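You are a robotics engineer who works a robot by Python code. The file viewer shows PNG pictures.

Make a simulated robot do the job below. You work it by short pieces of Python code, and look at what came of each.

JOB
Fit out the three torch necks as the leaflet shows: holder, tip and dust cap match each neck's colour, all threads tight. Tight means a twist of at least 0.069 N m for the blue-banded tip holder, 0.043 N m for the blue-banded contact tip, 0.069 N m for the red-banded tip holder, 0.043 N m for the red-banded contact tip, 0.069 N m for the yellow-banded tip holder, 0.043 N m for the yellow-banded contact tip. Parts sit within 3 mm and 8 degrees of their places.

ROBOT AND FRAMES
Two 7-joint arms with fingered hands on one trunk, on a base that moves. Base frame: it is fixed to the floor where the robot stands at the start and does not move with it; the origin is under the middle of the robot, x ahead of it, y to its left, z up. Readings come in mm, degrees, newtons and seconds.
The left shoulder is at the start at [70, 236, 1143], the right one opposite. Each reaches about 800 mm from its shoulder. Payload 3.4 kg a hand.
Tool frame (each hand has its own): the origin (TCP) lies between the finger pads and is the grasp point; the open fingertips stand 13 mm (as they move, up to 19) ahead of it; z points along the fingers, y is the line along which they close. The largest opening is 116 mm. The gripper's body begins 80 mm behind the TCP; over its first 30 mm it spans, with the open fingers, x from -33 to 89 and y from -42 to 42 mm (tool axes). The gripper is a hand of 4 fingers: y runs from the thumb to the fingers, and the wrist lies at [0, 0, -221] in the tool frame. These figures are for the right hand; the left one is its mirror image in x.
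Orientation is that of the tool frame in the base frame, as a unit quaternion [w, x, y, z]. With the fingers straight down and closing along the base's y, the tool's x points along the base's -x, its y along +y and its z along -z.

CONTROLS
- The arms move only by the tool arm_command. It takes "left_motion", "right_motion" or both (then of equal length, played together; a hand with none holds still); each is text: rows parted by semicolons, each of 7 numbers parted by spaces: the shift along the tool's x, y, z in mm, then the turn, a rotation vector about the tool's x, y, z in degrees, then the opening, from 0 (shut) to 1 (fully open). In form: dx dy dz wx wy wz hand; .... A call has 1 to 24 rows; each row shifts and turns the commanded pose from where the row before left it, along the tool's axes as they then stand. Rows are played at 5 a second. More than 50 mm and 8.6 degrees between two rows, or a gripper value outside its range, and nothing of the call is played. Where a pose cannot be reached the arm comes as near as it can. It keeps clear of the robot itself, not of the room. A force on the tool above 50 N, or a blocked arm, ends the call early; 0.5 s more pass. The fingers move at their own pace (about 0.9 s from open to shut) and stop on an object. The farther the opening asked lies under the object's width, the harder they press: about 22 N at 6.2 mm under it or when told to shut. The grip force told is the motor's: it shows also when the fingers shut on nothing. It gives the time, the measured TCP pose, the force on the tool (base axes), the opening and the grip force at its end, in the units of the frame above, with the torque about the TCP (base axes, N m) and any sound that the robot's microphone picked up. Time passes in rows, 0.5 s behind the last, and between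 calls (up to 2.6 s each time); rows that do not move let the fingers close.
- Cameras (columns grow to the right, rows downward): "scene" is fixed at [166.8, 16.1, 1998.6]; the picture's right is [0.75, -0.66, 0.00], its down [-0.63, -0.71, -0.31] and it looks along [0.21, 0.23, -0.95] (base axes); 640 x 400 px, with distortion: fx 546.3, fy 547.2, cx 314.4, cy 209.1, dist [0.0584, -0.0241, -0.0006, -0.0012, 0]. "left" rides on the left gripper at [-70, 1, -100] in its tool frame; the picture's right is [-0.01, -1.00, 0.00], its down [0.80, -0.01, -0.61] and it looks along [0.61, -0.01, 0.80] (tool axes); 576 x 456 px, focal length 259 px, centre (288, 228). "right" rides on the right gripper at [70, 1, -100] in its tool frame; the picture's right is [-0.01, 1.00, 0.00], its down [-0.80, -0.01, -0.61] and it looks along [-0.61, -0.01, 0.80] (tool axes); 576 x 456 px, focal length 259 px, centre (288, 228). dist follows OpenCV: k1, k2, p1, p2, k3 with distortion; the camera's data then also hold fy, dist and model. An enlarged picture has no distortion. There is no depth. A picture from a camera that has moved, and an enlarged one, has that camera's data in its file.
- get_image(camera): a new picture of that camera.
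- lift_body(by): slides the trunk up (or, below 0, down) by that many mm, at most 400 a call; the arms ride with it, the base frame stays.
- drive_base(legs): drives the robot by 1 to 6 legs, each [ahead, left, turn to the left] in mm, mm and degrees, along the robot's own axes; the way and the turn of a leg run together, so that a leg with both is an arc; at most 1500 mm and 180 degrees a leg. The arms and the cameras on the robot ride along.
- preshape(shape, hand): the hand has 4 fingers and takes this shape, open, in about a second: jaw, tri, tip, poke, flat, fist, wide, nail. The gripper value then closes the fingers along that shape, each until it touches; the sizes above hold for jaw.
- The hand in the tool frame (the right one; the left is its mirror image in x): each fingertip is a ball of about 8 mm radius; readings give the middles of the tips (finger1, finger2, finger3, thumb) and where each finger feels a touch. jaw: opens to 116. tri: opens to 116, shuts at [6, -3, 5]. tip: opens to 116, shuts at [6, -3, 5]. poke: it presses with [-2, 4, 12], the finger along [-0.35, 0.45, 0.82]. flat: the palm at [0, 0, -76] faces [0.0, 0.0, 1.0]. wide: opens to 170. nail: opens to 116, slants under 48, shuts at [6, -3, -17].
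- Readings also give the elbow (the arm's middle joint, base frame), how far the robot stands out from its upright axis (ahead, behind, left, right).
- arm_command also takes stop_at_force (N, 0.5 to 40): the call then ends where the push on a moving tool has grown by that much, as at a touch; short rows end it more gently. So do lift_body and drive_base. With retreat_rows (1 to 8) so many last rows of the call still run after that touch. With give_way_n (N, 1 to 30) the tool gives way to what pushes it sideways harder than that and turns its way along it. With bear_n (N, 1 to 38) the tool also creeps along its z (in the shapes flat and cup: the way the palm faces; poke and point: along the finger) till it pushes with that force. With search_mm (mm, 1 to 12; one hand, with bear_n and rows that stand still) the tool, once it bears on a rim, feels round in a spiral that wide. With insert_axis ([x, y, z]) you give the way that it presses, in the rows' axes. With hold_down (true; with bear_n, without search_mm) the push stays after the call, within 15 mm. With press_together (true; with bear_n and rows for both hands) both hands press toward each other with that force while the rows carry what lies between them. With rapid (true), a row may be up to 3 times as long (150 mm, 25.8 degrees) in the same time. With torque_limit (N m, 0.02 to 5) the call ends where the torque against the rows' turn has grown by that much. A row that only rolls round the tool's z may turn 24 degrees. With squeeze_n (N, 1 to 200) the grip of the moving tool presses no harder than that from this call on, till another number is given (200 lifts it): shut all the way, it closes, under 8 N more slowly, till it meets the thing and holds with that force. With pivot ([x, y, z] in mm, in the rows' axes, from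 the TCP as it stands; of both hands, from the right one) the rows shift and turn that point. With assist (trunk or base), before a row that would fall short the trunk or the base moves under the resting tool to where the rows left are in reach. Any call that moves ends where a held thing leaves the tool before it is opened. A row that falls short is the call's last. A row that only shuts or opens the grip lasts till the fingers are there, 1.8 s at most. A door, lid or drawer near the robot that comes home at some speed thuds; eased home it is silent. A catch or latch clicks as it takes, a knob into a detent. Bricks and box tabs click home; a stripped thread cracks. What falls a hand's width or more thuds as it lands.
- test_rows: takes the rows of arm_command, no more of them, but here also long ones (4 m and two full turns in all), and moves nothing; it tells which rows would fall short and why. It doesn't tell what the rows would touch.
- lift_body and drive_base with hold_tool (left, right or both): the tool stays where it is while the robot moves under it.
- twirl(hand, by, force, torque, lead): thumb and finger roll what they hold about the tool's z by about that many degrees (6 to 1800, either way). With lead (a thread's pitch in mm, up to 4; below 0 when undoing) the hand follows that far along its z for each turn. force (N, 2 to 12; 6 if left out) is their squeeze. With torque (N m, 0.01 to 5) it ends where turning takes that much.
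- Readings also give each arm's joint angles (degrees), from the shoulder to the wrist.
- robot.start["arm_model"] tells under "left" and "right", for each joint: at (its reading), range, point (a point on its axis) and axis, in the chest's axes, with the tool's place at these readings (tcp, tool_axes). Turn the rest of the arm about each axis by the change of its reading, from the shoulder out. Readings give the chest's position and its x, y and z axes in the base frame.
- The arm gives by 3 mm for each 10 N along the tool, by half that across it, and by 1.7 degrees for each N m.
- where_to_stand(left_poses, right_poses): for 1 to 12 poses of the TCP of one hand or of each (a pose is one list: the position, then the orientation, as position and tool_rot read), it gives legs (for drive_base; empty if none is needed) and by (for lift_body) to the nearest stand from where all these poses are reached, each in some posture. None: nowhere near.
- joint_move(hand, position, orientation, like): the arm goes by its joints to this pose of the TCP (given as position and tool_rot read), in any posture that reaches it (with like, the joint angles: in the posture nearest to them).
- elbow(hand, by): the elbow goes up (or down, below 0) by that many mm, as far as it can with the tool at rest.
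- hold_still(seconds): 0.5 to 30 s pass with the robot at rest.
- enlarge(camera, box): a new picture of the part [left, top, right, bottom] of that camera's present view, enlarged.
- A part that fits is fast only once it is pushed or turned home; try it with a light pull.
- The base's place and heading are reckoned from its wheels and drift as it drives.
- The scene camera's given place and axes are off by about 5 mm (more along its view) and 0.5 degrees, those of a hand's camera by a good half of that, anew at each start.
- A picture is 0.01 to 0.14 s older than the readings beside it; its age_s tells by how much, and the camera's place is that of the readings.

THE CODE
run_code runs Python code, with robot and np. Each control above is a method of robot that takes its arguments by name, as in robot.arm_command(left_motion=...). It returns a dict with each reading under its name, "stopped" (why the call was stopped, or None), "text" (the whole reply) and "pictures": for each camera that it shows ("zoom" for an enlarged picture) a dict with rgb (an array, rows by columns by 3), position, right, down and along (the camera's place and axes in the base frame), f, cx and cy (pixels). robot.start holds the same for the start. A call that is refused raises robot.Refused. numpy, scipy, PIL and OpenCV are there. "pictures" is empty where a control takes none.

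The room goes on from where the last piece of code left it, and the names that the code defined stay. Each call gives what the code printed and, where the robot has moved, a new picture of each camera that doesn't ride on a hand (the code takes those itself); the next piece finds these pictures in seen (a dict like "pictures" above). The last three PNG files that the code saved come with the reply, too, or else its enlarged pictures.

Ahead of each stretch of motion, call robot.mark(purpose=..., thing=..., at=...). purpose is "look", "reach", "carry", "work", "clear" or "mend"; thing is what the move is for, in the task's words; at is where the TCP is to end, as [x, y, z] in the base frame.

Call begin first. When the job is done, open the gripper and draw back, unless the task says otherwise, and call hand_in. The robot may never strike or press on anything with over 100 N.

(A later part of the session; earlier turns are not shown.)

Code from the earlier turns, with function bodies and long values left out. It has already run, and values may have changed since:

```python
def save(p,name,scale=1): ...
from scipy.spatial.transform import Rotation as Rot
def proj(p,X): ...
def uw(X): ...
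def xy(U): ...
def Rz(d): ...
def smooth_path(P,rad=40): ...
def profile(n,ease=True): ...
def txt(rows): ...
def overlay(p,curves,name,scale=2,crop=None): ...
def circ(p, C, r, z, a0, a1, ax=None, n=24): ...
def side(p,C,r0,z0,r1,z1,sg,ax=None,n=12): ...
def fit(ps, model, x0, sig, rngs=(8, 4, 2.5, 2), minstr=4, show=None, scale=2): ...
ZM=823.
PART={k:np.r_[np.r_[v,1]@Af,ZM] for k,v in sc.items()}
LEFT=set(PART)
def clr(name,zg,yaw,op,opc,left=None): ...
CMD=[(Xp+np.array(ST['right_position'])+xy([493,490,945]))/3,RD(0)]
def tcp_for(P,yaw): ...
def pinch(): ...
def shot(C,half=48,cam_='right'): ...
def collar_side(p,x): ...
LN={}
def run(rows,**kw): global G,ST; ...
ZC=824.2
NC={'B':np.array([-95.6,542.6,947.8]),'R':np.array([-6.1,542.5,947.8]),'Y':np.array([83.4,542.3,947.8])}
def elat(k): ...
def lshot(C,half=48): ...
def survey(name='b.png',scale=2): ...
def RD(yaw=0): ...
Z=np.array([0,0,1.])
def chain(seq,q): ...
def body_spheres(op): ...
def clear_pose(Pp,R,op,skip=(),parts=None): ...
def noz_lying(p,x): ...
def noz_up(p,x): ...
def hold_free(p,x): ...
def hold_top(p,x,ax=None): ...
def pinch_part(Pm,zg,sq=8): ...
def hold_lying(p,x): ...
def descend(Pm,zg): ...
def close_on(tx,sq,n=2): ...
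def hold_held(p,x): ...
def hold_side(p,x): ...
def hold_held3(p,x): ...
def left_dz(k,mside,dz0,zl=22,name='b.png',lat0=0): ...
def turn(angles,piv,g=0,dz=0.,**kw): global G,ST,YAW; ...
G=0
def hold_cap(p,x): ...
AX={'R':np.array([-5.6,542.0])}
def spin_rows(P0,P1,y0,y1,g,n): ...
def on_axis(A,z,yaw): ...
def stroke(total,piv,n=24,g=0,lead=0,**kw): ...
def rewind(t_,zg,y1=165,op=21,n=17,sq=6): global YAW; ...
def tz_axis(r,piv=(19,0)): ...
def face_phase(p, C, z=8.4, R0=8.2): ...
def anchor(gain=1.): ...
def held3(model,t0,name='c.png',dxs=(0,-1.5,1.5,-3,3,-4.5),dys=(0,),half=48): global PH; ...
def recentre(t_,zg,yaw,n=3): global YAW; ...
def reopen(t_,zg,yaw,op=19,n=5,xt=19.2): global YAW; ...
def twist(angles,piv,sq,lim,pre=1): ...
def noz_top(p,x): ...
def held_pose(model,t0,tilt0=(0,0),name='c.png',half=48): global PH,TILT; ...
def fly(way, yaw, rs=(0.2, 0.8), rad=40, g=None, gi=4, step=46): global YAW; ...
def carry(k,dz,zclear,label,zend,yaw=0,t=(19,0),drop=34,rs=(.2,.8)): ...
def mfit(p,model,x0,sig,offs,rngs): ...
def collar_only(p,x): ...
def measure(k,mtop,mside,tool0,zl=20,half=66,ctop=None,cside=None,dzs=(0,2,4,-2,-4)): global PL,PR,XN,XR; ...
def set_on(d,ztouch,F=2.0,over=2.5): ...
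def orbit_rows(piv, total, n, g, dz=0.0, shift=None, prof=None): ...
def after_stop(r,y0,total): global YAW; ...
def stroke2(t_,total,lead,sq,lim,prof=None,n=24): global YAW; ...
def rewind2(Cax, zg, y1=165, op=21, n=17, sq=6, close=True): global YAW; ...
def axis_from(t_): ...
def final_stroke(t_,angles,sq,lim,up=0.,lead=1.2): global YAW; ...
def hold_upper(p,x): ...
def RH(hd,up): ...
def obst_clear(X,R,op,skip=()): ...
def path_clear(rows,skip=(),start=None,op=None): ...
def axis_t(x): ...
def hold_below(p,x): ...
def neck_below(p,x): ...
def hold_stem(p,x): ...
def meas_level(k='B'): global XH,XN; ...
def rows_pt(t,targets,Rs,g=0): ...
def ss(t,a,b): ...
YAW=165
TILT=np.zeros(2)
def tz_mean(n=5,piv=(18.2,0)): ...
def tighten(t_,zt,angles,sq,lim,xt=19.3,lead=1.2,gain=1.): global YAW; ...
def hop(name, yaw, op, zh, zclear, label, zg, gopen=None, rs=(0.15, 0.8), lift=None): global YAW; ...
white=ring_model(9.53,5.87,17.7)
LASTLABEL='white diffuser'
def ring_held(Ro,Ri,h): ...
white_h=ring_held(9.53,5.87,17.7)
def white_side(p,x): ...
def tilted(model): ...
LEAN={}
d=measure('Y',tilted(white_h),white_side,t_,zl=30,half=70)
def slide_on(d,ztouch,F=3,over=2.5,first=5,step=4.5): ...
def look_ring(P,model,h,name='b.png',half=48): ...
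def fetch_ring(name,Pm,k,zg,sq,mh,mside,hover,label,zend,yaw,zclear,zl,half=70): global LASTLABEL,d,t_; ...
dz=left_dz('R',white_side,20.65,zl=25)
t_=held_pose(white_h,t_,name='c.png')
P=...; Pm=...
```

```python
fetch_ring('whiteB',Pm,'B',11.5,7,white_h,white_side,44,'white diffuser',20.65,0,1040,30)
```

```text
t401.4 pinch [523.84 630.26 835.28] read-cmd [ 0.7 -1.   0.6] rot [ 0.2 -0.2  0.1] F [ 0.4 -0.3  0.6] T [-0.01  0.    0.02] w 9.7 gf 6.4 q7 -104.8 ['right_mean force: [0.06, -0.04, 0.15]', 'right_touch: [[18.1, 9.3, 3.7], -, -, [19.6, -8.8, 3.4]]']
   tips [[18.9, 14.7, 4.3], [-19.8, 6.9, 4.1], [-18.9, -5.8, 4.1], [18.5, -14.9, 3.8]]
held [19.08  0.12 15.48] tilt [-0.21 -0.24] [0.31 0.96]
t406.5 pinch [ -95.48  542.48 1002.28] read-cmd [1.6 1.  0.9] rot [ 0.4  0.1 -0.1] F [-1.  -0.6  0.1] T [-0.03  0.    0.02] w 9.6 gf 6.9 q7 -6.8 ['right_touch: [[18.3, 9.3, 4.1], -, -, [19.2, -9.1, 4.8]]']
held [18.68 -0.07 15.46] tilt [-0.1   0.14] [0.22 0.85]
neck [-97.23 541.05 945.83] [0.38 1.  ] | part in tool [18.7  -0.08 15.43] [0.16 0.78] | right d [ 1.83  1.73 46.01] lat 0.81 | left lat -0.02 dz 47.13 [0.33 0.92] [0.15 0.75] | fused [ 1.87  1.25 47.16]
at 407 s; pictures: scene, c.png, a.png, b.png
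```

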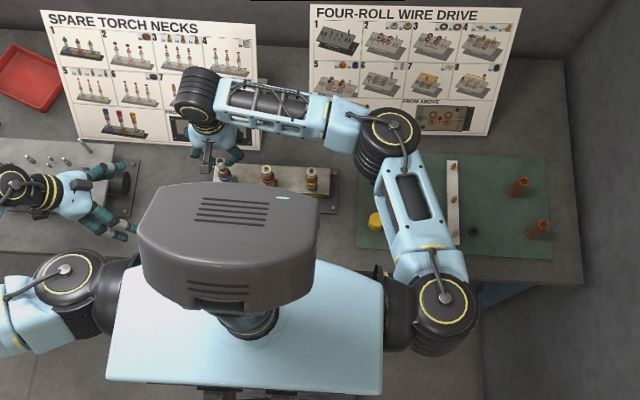

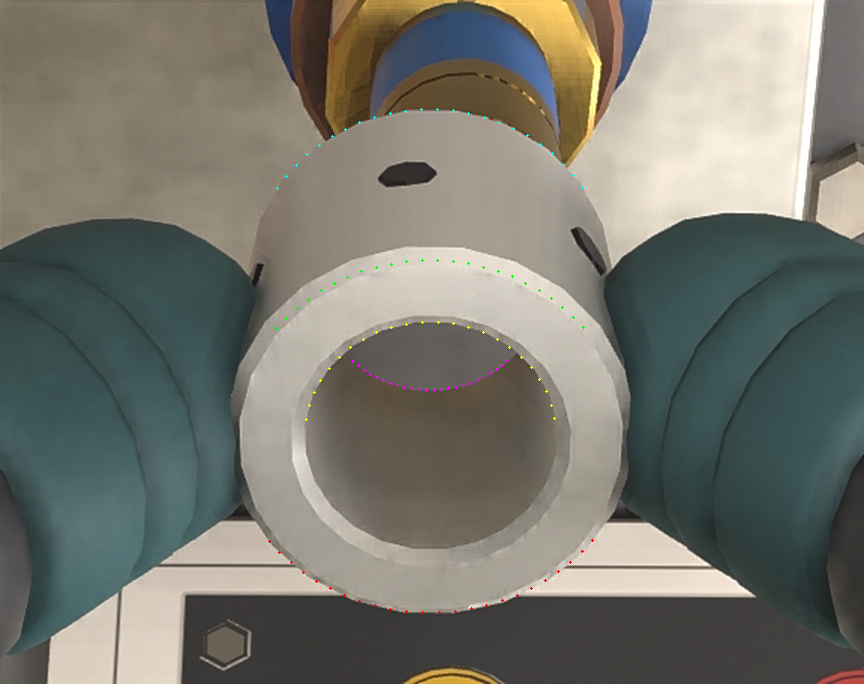

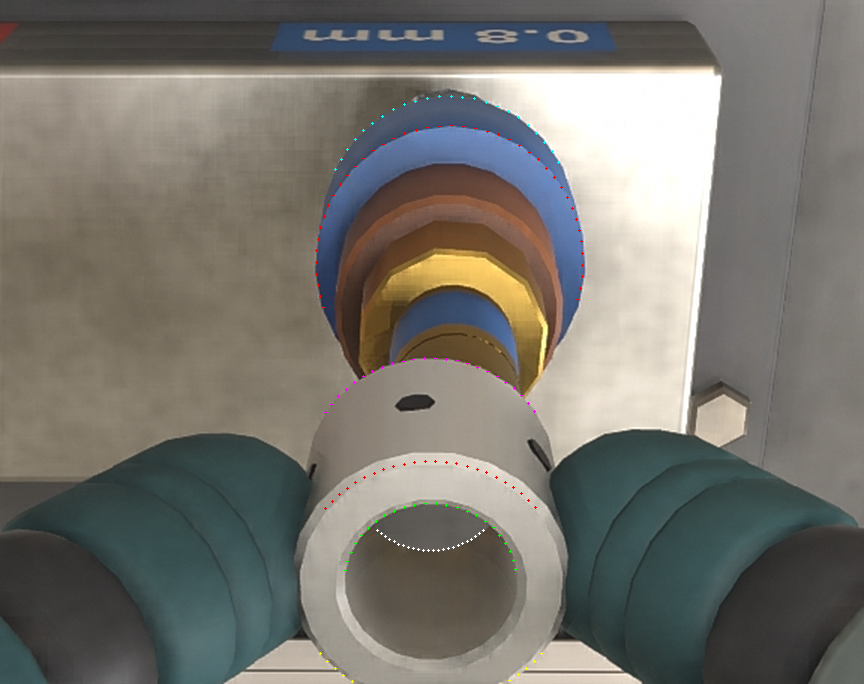

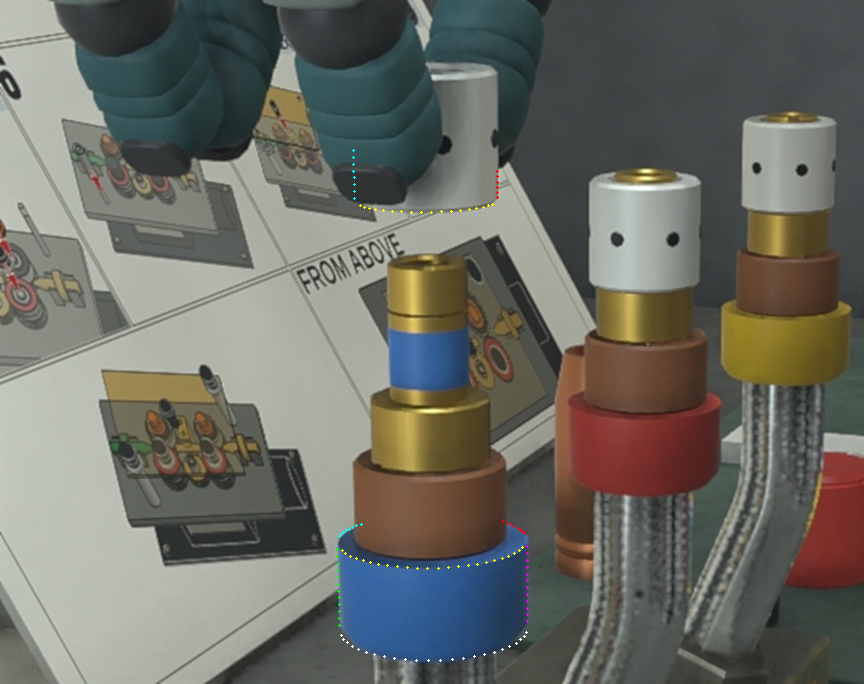

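```python
r=slide_on(d,20.65,first=4.5)
dz=left_dz('B',white_side,20.65,zl=25)
t_=held_pose(white_h,t_,name='c.png')
for nm in ('tipB','tipR','tipY'):
    print(nm,[(y,float(clr(nm,18.3,y,20,0)[0]),clr(nm,18.3,y,20,0)[1]) for y in range(-180,180,15)])
```

```text
planned end [-97.35 541.23 973.27]
t408.8 pinch [-97.35 541.23 975.48] read-cmd [0.5 1.9 0.8] rot [0.3 0.  0. ] F [0.6 0.  1.2] T [-0.04  0.05 -0.02] w 9.8 gf 6.9 q7 -7.3 ['right_touch: [[18.0, 9.3, 3.6], -, -, [19.1, -8.9, 3.5]]', "stopped in row 7 (right hand): the force on the tool changed by as much as was asked; the commanded pose now lies on the row's line, as far along as the tool got"]
left: lat -0.20 dz 20.83 [0.33 0.92] [0.57 0.69]
held [18.93 -0.26 13.77] tilt [2.1  0.19] [0.47 0.85]
tipB [(-180, 12.0, 'blackB'), (-165, 10.8, 'blackB'), (-150, 11.6, 'blackB'), (-135, 11.3, 'blackB'), (-120, 2.8, 'blackB'), (-105, 0.8, 'blackB'), (-90, 0.8, 'blackB'), (-75, 0.8, 'blackB'), (-60, 0.8, 'blackB'), (-45, 0.8, 'blackB'), (-30, 1.6, 'blackB'), (-15, 9.3, 'blackB'), (0, 12.0, 'blackB'), (15, 10.8, 'blackB'), (30, 11.6, 'blackB'), (45, 14.1, 'blackB'), (60, 17.7, 'blackB'), (75, 21.9, 'blackB'), (90, 26.2, 'blackB'), (105, 28.4, 'blackB'), (120, 26.8, 'blackB'), (135, 22.9, 'blackB'), (150, 18.5, 'blackB'), (165, 14.8, 'blackB')]
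tipR [(-180, 20.8, 'blackB'), (-165, 21.1, 'blackB'), (-150, 18.0, 'tipB'), (-135, 16.6, 'tipB'), (-120, 20.5, 'blackB'), (-105, 22.5, 'blackB'), (-90, 28.1, 'blackB'), (-75, 32.3, 'tipY'), (-60, 22.1, 'tipY'), (-45, 16.7, 'tipY'), (-30, 18.1, 'tipY'), (-15, 23.4, 'blackA'), (0, 21.4, 'blackA'), (15, 21.7, 'blackA'), (30, 17.9, 'tipY'), (45, 10.8, 'blackA'), (60, 4.1, 'blackA'), (75, 2.9, 'blackA'), (90, 5.2, 'blackA'), (105, 4.8, 'blackA'), (120, 2.6, 'blackA'), (135, 5.3, 'blackA'), (150, 12.8, 'blackA'), (165, 22.1, 'blackA')]
tipY [(-180, 28.8, 'tipR'), (-165, 24.0, 'tipR'), (-150, 17.9, 'tipR'), (-135, 16.8, 'tipR'), (-120, 22.6, 'tipR'), (-105, 33.0, 'tipR'), (-90, 31.8, 'tipR'), (-75, 33.9, 'tipR'), (-60, 39.3, 'tipR'), (-45, 46.8, 'tipR'), (-30, 54.9, 'tipR'), (-15, 62.2, 'tipR'), (0, 66.5, 'tipR'), (15, 61.9, 'tipR'), (30, 54.4, 'tipR'), (45, 46.3, 'tipR'), (60, 38.9, 'tipR'), (75, 33.7, 'tipR'), (90, 31.8, 'tipR'), (105, 32.3, 'tipR'), (120, 22.1, 'tipR'), (135, 16.7, 'tipR'), (150, 18.1, 'tipR'), (165, 24.3, 'tipR')]
at 409 s; pictures: scene, b.png, c.png
```

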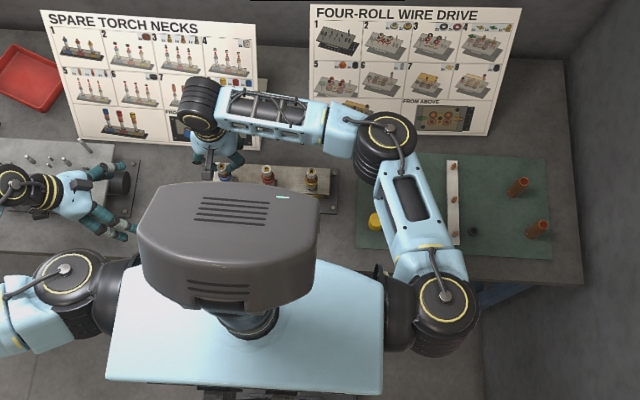

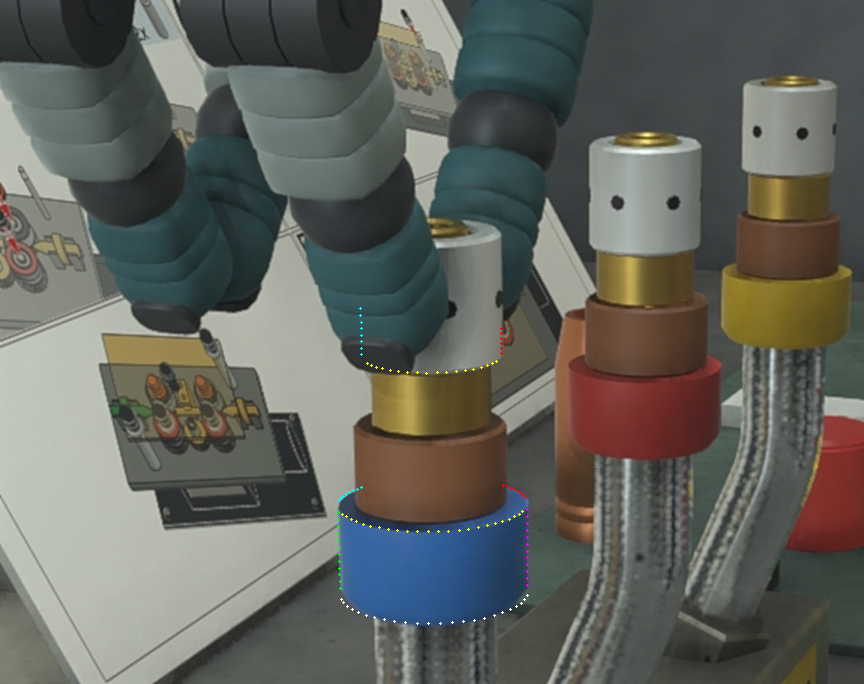

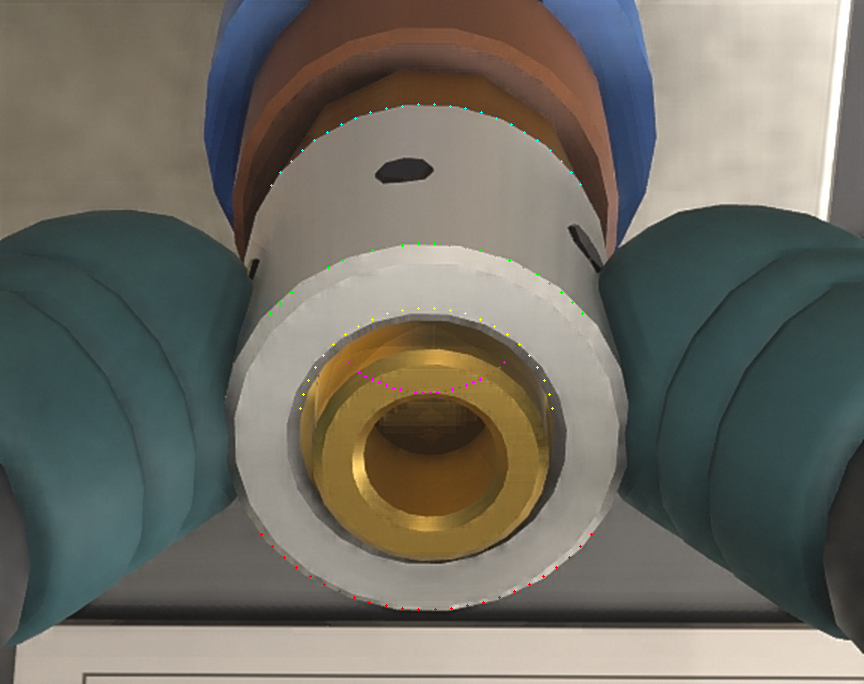

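```python
P=hop('tipY',60,21,50,1030,'yellow-banded contact tip',18.3,gopen=31)
anchor(); p=survey('a.png',1.5)
ps=shot(xy(P+[0,0,20]),half=40); save(ps,'b.png',1.5)
pl=lshot(xy(np.r_[PART['tipR'][:2],ZM+20]),half=24); save(pl,'c.png',1.5)
```

```text
t409.9 pinch [-97.35 541.23 975.48] read-cmd [0.3 1.8 0.5] rot [ 0.3  0.  -0.2] F [ 0.1 -0.6  0.1] T [ 0.02 -0.01  0.03] w 32.2 gf 0.0 q7 -7.2 ['right_mean force: [0.05, 0.2, 0.82]']
t414.3 pinch [404.36 627.52 874.2 ] read-cmd [0.9 0.8 1.1] rot [ 0.3  0.  -0. ] F [0.  0.1 0.3] T [ 0.03 -0.06  0.03] w 20.4 gf 0.1 q7 -122.3 []
at 414 s; pictures: scene, a.png, b.png, c.png
```

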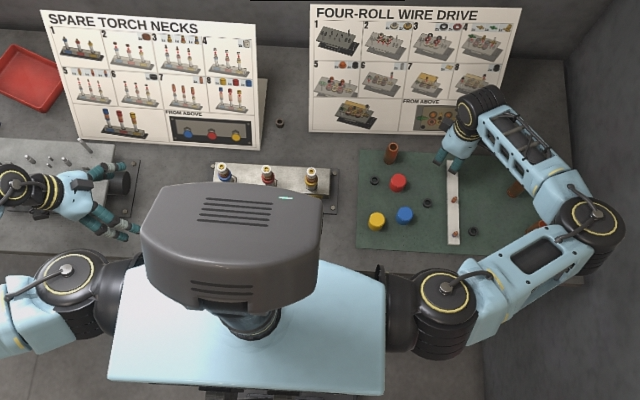

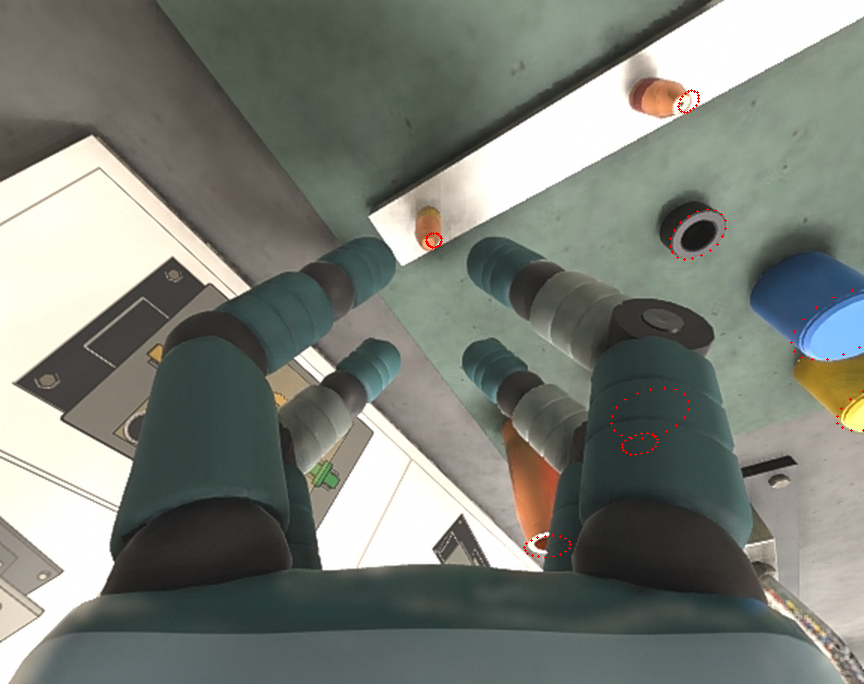

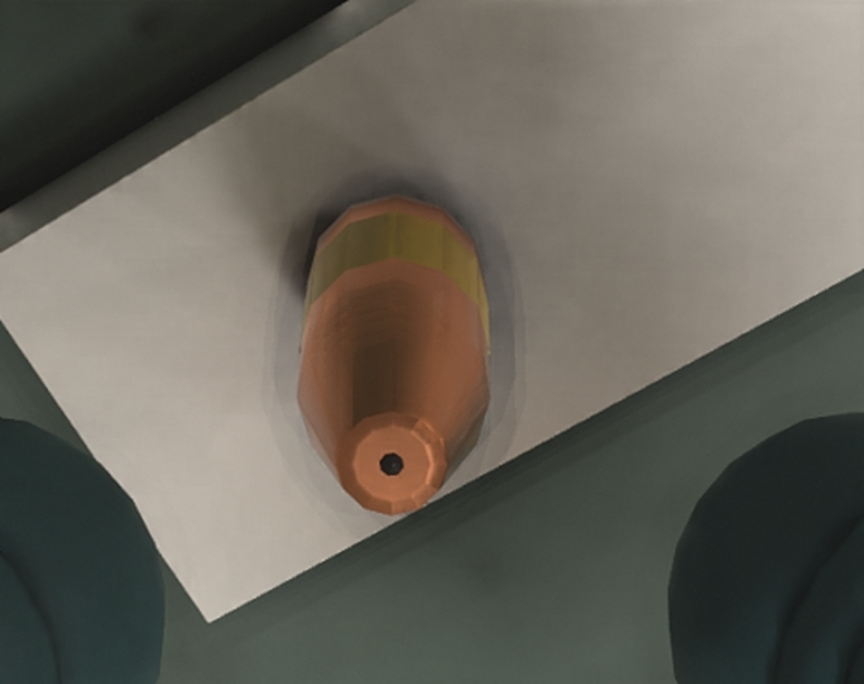

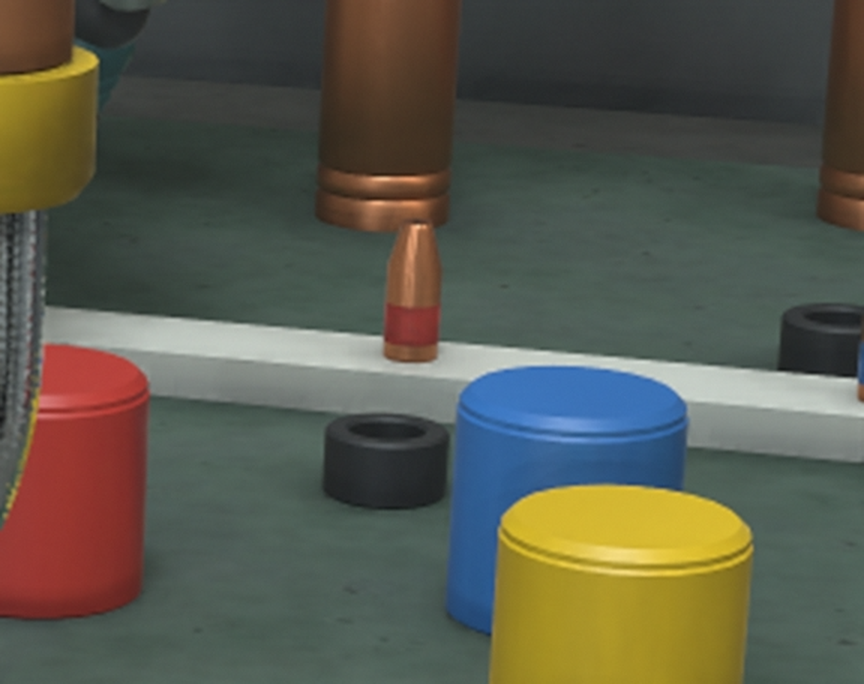

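```python
def tip_free(p,x,ax=None):
    C=x[:3]; R_,z1,z2,zt,Rt=x[3:8]
    return [circ(p,C,R_,.2,-65,65,ax,n=16),circ(p,C,R_+.03,z1,-60,60,ax,n=14),circ(p,C,R_+.03,z2,-60,60,ax,n=14),side(p,C,R_,3,R_,14,1,ax),side(p,C,R_,3,R_,14,-1,ax),circ(p,C,Rt,zt-.4,110,250,ax,n=16),circ(p,C,.55,zt,0,360,ax,n=12)]
S0=np.r_[P[:2],ZC+9.3]
best=None
for a in (-1.5,0,1.5):
  for b in (-1.5,0,1.5):
    x,q=fit(ps,tip_free,np.r_[xy(S0+[a,b,0]),4.6,2.2,8.8,23.2,2.45],[3,3,.8,.3,.8,.8,.5,.3],rngs=(14,8,4,2.5,2),minstr=3); sc=q[1]**2/(q[0]+.4)
    if best is None or sc>best[0]: best=(sc,x,q)
_,x,q=best; print(uw(x[:3]),x[3:],q)
overlay(ps,[proj(ps,c_) for c_ in tip_free(ps,x)],'b.png',1.5)
```

```text
[404.56 629.7  833.7 ] [ 4.76  1.57  9.42 23.42  2.68] [0.51 0.79]
at 414 s; pictures: b.png
```

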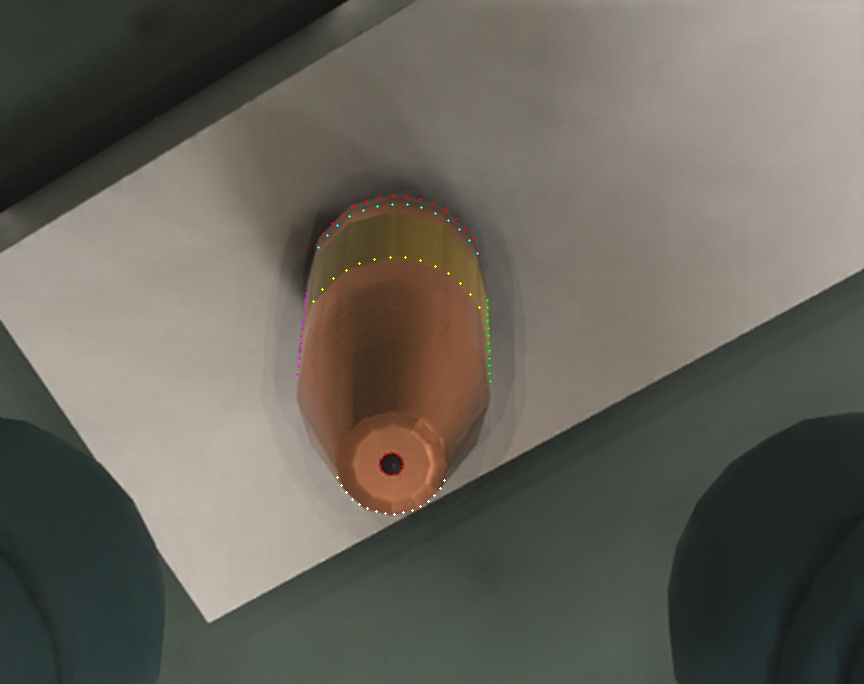

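```python
TD=[4.72,2.6,9.4,23.4,2.68]
def tip_up(p,x): return tip_free(p,np.r_[x[:3],TD])
def tip_held(p,x):
    C=x[:3]; ax=CMD[1]@np.array([np.sin(np.radians(x[3])),np.sin(np.radians(x[4])),-1]) if len(x)>3 else None
    return [circ(p,C,4.7,.2,-55,55,ax,n=16),circ(p,C,4.75,2.6,-50,50,ax,n=14),circ(p,C,4.75,9.4,-45,45,ax,n=14),circ(p,C,2.68,23.0,110,250,ax,n=16),circ(p,C,.55,23.4,0,360,ax,n=12),side(p,C,4.2,17,2.8,22.5,1,ax,n=6),side(p,C,4.2,17,2.8,22.5,-1,ax,n=6)]
def tip_held3(p,x): return tip_held(p,np.r_[x[:3],TILT])
Pm=uw(x[:3])
r=descend(Pm,10)
t_=held3(tip_up,[19.2,0,15],name='a.png',dxs=(0,-1.5,1.5),dys=(0,-1,1),half=40)
```

```text
t415.5 pinch [404.56 629.7  843.7 ] read-cmd [0.  0.8 1.4] rot [-0.1  0.1 -0.1] F [-0.4  0.1 -0.9] T [-0.01 -0.02  0.03] w 20.4 gf 0.0 q7 -123.3 []
held [19.76 -0.78 14.85] [0.51 0.88]
at 416 s; pictures: scene, a.png
```

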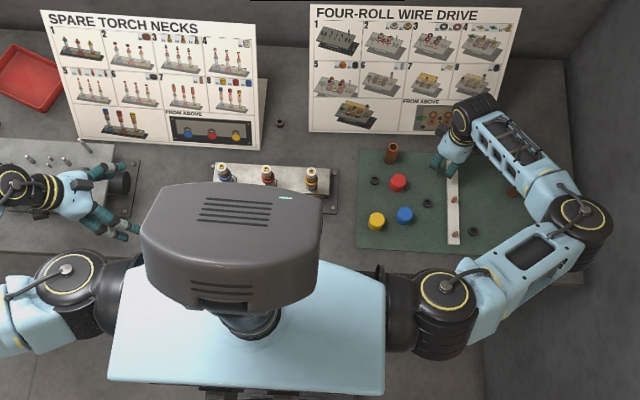

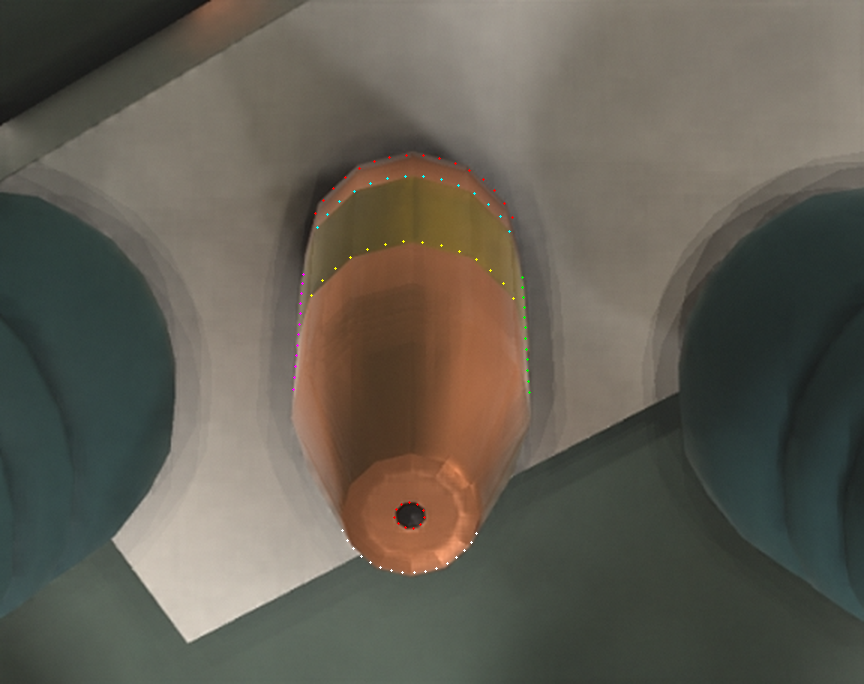

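```python
def close2(t_,sq,xt=19.2,n=2):
    r=run([np.r_[t_[0]-xt,t_[1],0,0,0,0,0]]+[np.zeros(7)]*n,squeeze_n=sq); print('   tips',r['right_fingertips']); return r
r=close2(t_,4); LEFT.discard('tipY'); LASTLABEL='yellow-banded contact tip'
t_=held_pose(tip_held,[19.2,0,15],name='a.png',half=40)
```

```text
t416.7 pinch [405.44 630.1  843.7 ] read-cmd [-0.6  1.5  1.1] rot [-0.1  0.1 -0.1] F [0.2 0.5 0. ] T [ 0.01 -0.02 -0.01] w 3.9 gf 2.7 q7 -123.4 ['right_mean force: [0.11, -0.14, 0.34]', 'right_touch: [[17.3, 5.9, 3.3], -, -, [18.3, -3.5, 4.7]]']
   tips [[19.2, 14.1, 5.2], [-18.3, 8.3, 4.8], [-18.7, -6.4, 5.9], [17.9, -11.1, 5.5]]
held [18.9   0.07 15.09] tilt [1.43 5.53] [0.65 0.92]
at 417 s; pictures: scene, a.png
```

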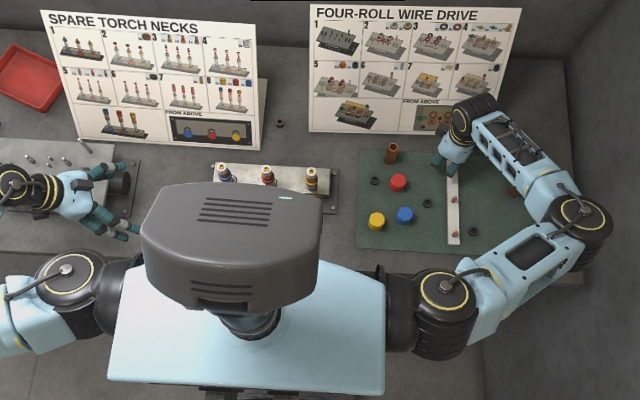

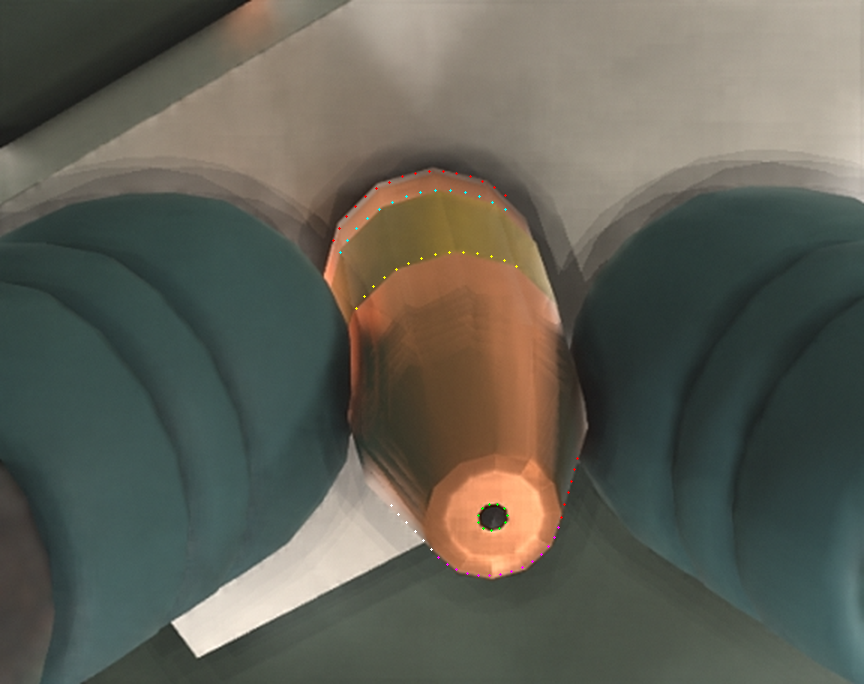

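```python
def fly2(way,yaw,rs=(.2,.8),rad=40,step=46,pre=()):
    # as fly, with a few short rows straight up first
    global YAW
    P0=pinch()+[0,0,sum(pre)]; pts,dd=smooth_path([P0]+list(way),rad); y0=YAW; n=3
    ys=lambda s: y0+(yaw-y0)*np.clip((s-rs[0])/(rs[1]-rs[0]),0,1)
    while np.diff(profile(n)).max()*dd[-1]>step or np.abs(np.diff(ys(profile(n)))).max()>15: n+=1
    rows=[np.r_[CMD[1].T@[0,0,p_],0,0,0,G/116] for p_ in pre]; Xp,Rp=CMD[0]+[0,0,sum(pre)],CMD[1]
    for t in profile(n)[1:]:
        y=ys(t); X=tcp_for(np.array([np.interp(t*dd[-1],dd,pts[:,k]) for k in range(3)]),y); R=RD(y)
        rows.append(np.r_[Rp.T@(X-Xp),np.degrees(Rot.from_matrix(Rp.T@R).as_rotvec()),G/116]); Xp,Rp=X,R
    t=robot.test_rows(right_motion=txt(rows))['text']
    if not t.startswith('every'): print(t); raise Exception('reach')
    fast=max(np.linalg.norm(w[3:6]) for w in rows)>8.55 or max(np.linalg.norm(w[:3]) for w in rows)>49.5
    r=run(rows,**(dict(rapid=True) if fast else {})); YAW=yaw; return r
def carry2(k,dz,zclear,label,zend,yaw=0,t=(19,0),drop=28,rs=(.2,.8),pre=()):
    N=NC[k]; P=pinch()
    robot.mark(purpose='carry',thing=label,at=list(tcp_for(N+[0,0,zend],yaw)))
    E=on_axis(AX[k],N[2]+dz,yaw)-uw(RD(yaw)@[t[0]-19,t[1],0]); zt=max(zclear,E[2]+drop)
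    return fly2([np.r_[P[:2],max(ZC+140,P[2]+95)],np.r_[max(170,min(P[0]-40,260)),(P[1]+2*N[1])/3,zclear],np.r_[E[:2],zt+8],E],yaw,rs=rs,pre=pre)
r=carry2('Y',54+10,1035,LASTLABEL,55,yaw=165,t=(19.1,1.0),pre=(4,8))
t_=held_pose(tip_held,[19,1,15],name='a.png',half=40)
pl=lshot(LN['Y'][:3]+[0,0,48],half=30); save(pl,'b.png',1.5)
```

```text
right hand would fall short: row 13 (row 13: joint 7 at its end (1 is at the shoulder); short by 18.0 mm and 4.0 degrees; another posture of the arm reaches the last pose; with assist the robot looks for a place from which the rows are in reach)
right fingertips at the last pose, as now bent (base frame): [[450.0, 314.0, 1013.0], [414.0, 300.0, 1013.0], [407.0, 312.0, 1013.0], [437.0, 335.0, 1013.0]]
Traceback (most recent call last):
  File "code134", line 21, in <module>
    r=carry2('Y',54+10,1035,LASTLABEL,55,yaw=165,t=(19.1,1.0),pre=(4,8))
  File "code134", line 20, in carry2
    return fly2([np.r_[P[:2],max(ZC+140,P[2]+95)],np.r_[max(170,min(P[0]-40,260)),(P[1]+2*N[1])/3,zclear],np.r_[E[:2],zt+8],E],yaw,rs=rs,pre=pre)
  File "code134", line 13, in fly2
    if not t.startswith('every'): print(t); raise Exception('reach')
                                            ^^^^^^^^^^^^^^^^^^^^^^^^
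Exception: reach
at 417 s; pictures: scene
```

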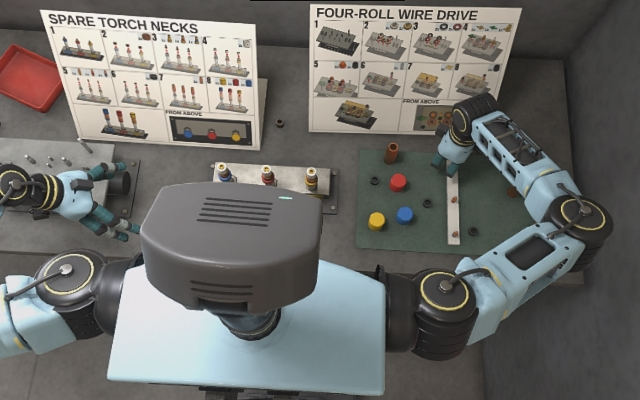

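```python
r=carry2('Y',54+10,1035,LASTLABEL,55,yaw=163,t=(19.1,1.0),pre=(4,8),rs=(.35,.97))
t_=held_pose(tip_held,[19,1,15],name='a.png',half=40)
pl=lshot(LN['Y'][:3]+[0,0,48],half=30); save(pl,'b.png',1.5)
```

```text
t421.0 pinch [  83.61  543.65 1011.8 ] read-cmd [-2.4  1.5  0.9] rot [-0.2 -0.  -0.2] F [-0.3 -0.3  0.4] T [-0.01  0.03 -0.01] w 3.9 gf 4.0 q7 -166.1 ['right_touch: [[17.9, 6.8, 3.8], -, -, [18.2, -4.6, 5.1]]']
held [18.53 -0.05 14.95] tilt [1.06 4.57] [0.61 0.95]
at 421 s; pictures: scene, a.png, b.png
```

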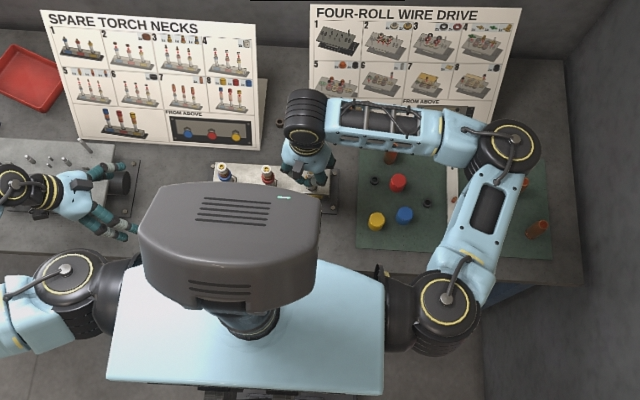

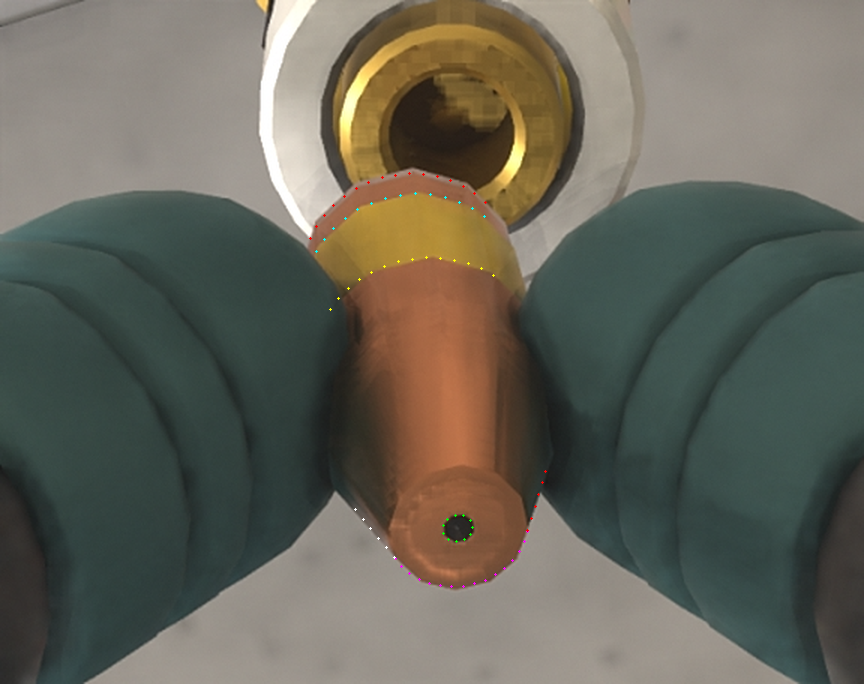

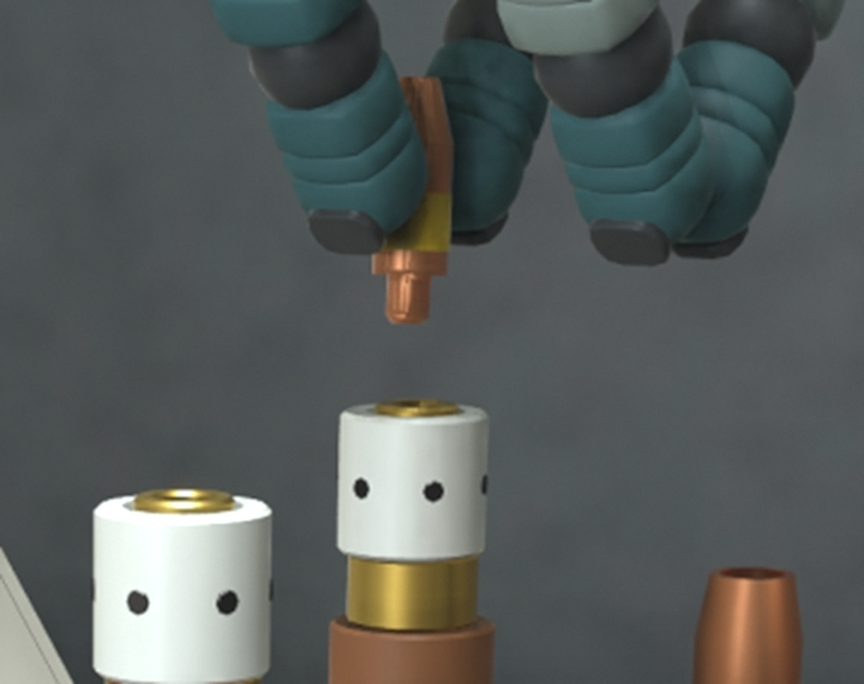

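```python
def part_ax(): a=CMD[1]@np.array([np.sin(np.radians(TILT[0])),np.sin(np.radians(TILT[1])),-1]); return a/np.linalg.norm(a)
def htop(p,x):
    C=x[:3]   # centre of the holder's top face
    return [circ(p,C,3.1,-.5,-100,100,n=20),circ(p,C,3.6,0,-100,100,n=20),circ(p,C,5.0,0,-100,100,n=24),circ(p,C,5.5,-.5,-100,100,n=24)]
def tip_side(p,x):
    C=x[:3]; ax=part_ax()
    return [side(p,C,2.72,-5.2,2.72,-.8,1,ax,n=8),side(p,C,2.72,-5.2,2.72,-.8,-1,ax,n=8),circ(p,C,2.0,-6.4,-60,60,ax,n=8),circ(p,C,4.7,0,-70,70,ax,n=14),side(p,C,4.7,.4,4.7,2.2,1,ax,n=4),side(p,C,4.7,.4,4.7,2.2,-1,ax,n=4)]
def meas_tip(k,t0):
    global t_,XN
    t_=held_pose(tip_held,t0,tilt0=tuple(TILT),name=None,half=40); xr=CMD[0]+CMD[1]@t_; ax=part_ax()
    pl=lshot(LN[k][:3]+[0,0,24],half={'B':54,'R':42,'Y':36}[k]); e=elat(k)
    xl,ql=fit(pl,collar_side,LN[k],[1,1,1.5,.01,.01],rngs=(12,8,6,4,2.5,2))
    xs,qs=mfit(pl,tip_side,xl[:3]+[0,0,uw(xr)[2]-NC[k][2]],[1,1,2],[np.array([0,0,z_])+e*l_ for z_ in (0,2,4,-2) for l_ in (0,1.5,-1.5)],(6,4,2.5,2)); dl=xs-xl[:3]; dl=dl-e*LEAN[k]*dl[2]-[0,0,40]
    pr=shot(xr-[0,0,4],half=44)
    xn,qn=mfit(pr,htop,xr-[0,0,dl[2]-.4],[2,2,.7],[CMD[1]@np.array([a_,b_,0.]) for a_ in (0,1.2,-1.2,2.4,-2.4) for b_ in (0,1.2,-1.2,2.4,-2.4)],(10,6,4,2.5,2)); XN=xn
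    d=xr-xn; rd=xn-pr['position']; rd/=np.linalg.norm(rd); e1=np.cross(rd,[0,0,1.]); e1/=np.linalg.norm(e1); e2=np.cross(rd,e1)
    A=np.array([e1/.1,e2/.15,rd/1.,e/.25,np.array([0,0,1.])/.3]); b_=np.array([e1@d/.1,e2@d/.15,rd@d/1.,e@dl/.25,dl[2]/.3])
    df=np.linalg.lstsq(A,b_,rcond=None)[0]
    print('top',uw(xn),qn,'| right d',uw(d),'lat %.2f'%(e@d),'| left lat %.2f dz %.2f'%(e@dl,dl[2]),ql,qs,'| fused shoulder',uw(df),'axis',uw(ax))
    overlay(pr,[proj(pr,c_) for c_ in htop(pr,xn)+tip_held3(pr,xr)],'a.png',1.5)
    overlay(pl,[proj(pl,c_) for c_ in tip_side(pl,xs)+collar_side(pl,xl)],'b.png',1.8)
    return uw(df)
d=meas_tip('Y',t_)
```

```text
held [18.53 -0.09 14.91] tilt [1.13 4.69] [0.6  0.94]
top [ 85.44 542.71 986.52] [0.41 0.82] | right d [-2.06  0.52 15.36] lat 1.05 | left lat 1.51 dz 15.52 [0.23 0.92] [0.36 0.93] | fused shoulder [-2.03  0.71 15.62] axis [ 0.08 -0.01  1.  ]
at 421 s; pictures: a.png, b.png
```

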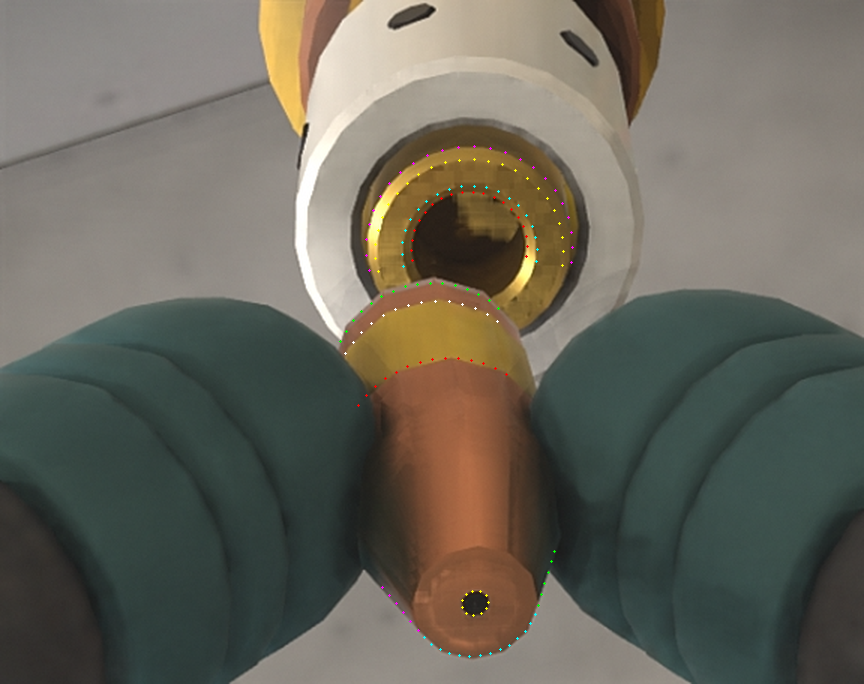

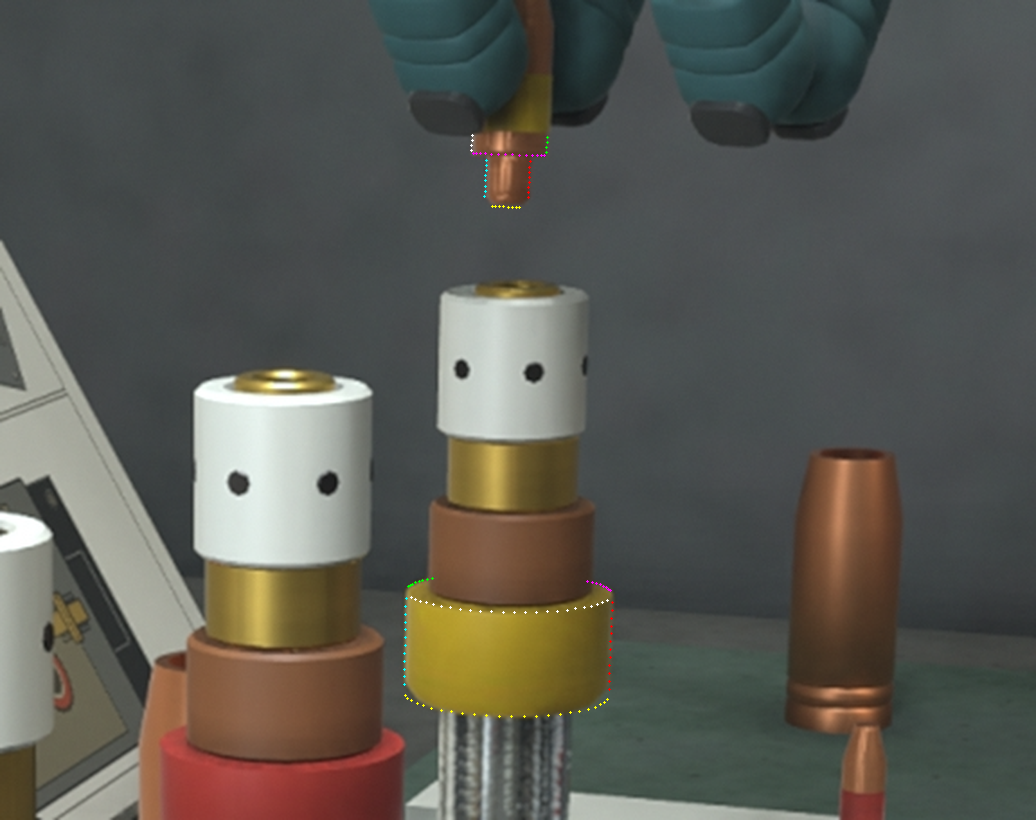

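```python
def upright_to(d,dz,n=4,**kw):
    # bring the held part's foot onto the axis, dz over the target, and its axis upright
    global YAW
    C0=uw(CMD[0]+CMD[1]@t_); a=part_ax(); rv=np.cross(a,Z); R0=CMD[1].copy(); pr_=profile(n)[1:]
    rows=rows_pt(t_,[C0-[d[0]*min(1,1.5*t),d[1]*min(1,1.5*t),(d[2]-dz)*t] for t in pr_],[Rot.from_rotvec(rv*min(1,1.3*t)).as_matrix()@R0 for t in pr_])
    return run(rows,**kw)
r=upright_to(d,8.6); print(r['right_joint angles'])
d=meas_tip('Y',t_)
```

```text
t422.0 pinch [  84.8   542.99 1004.76] read-cmd [-0.4  0.3  1.9] rot [-0.2 -0.1 -0.1] F [-0.1 -0.1 -0.3] T [0.   0.   0.01] w 3.9 gf 3.8 q7 -165.1 ['right_touch: [[17.9, 6.1, 4.1], -, -, [18.5, -3.8, 5.4]]']
[80.7, 26.1, -87.6, 114.5, 82.0, -96.8, -165.1]
held [18.55 -0.07 15.  ] tilt [0.88 4.61] [0.63 0.93]
top [ 84.38 542.63 985.77] [0.32 0.73] | right d [ 1.06 -0.1   9.01] lat -0.38 | left lat -0.17 dz 9.18 [0.2  0.89] [0.27 0.83] | fused shoulder [1.07 0.02 9.21] axis [-0. -0.  1.]
at 422 s; pictures: scene, a.png, b.png
```

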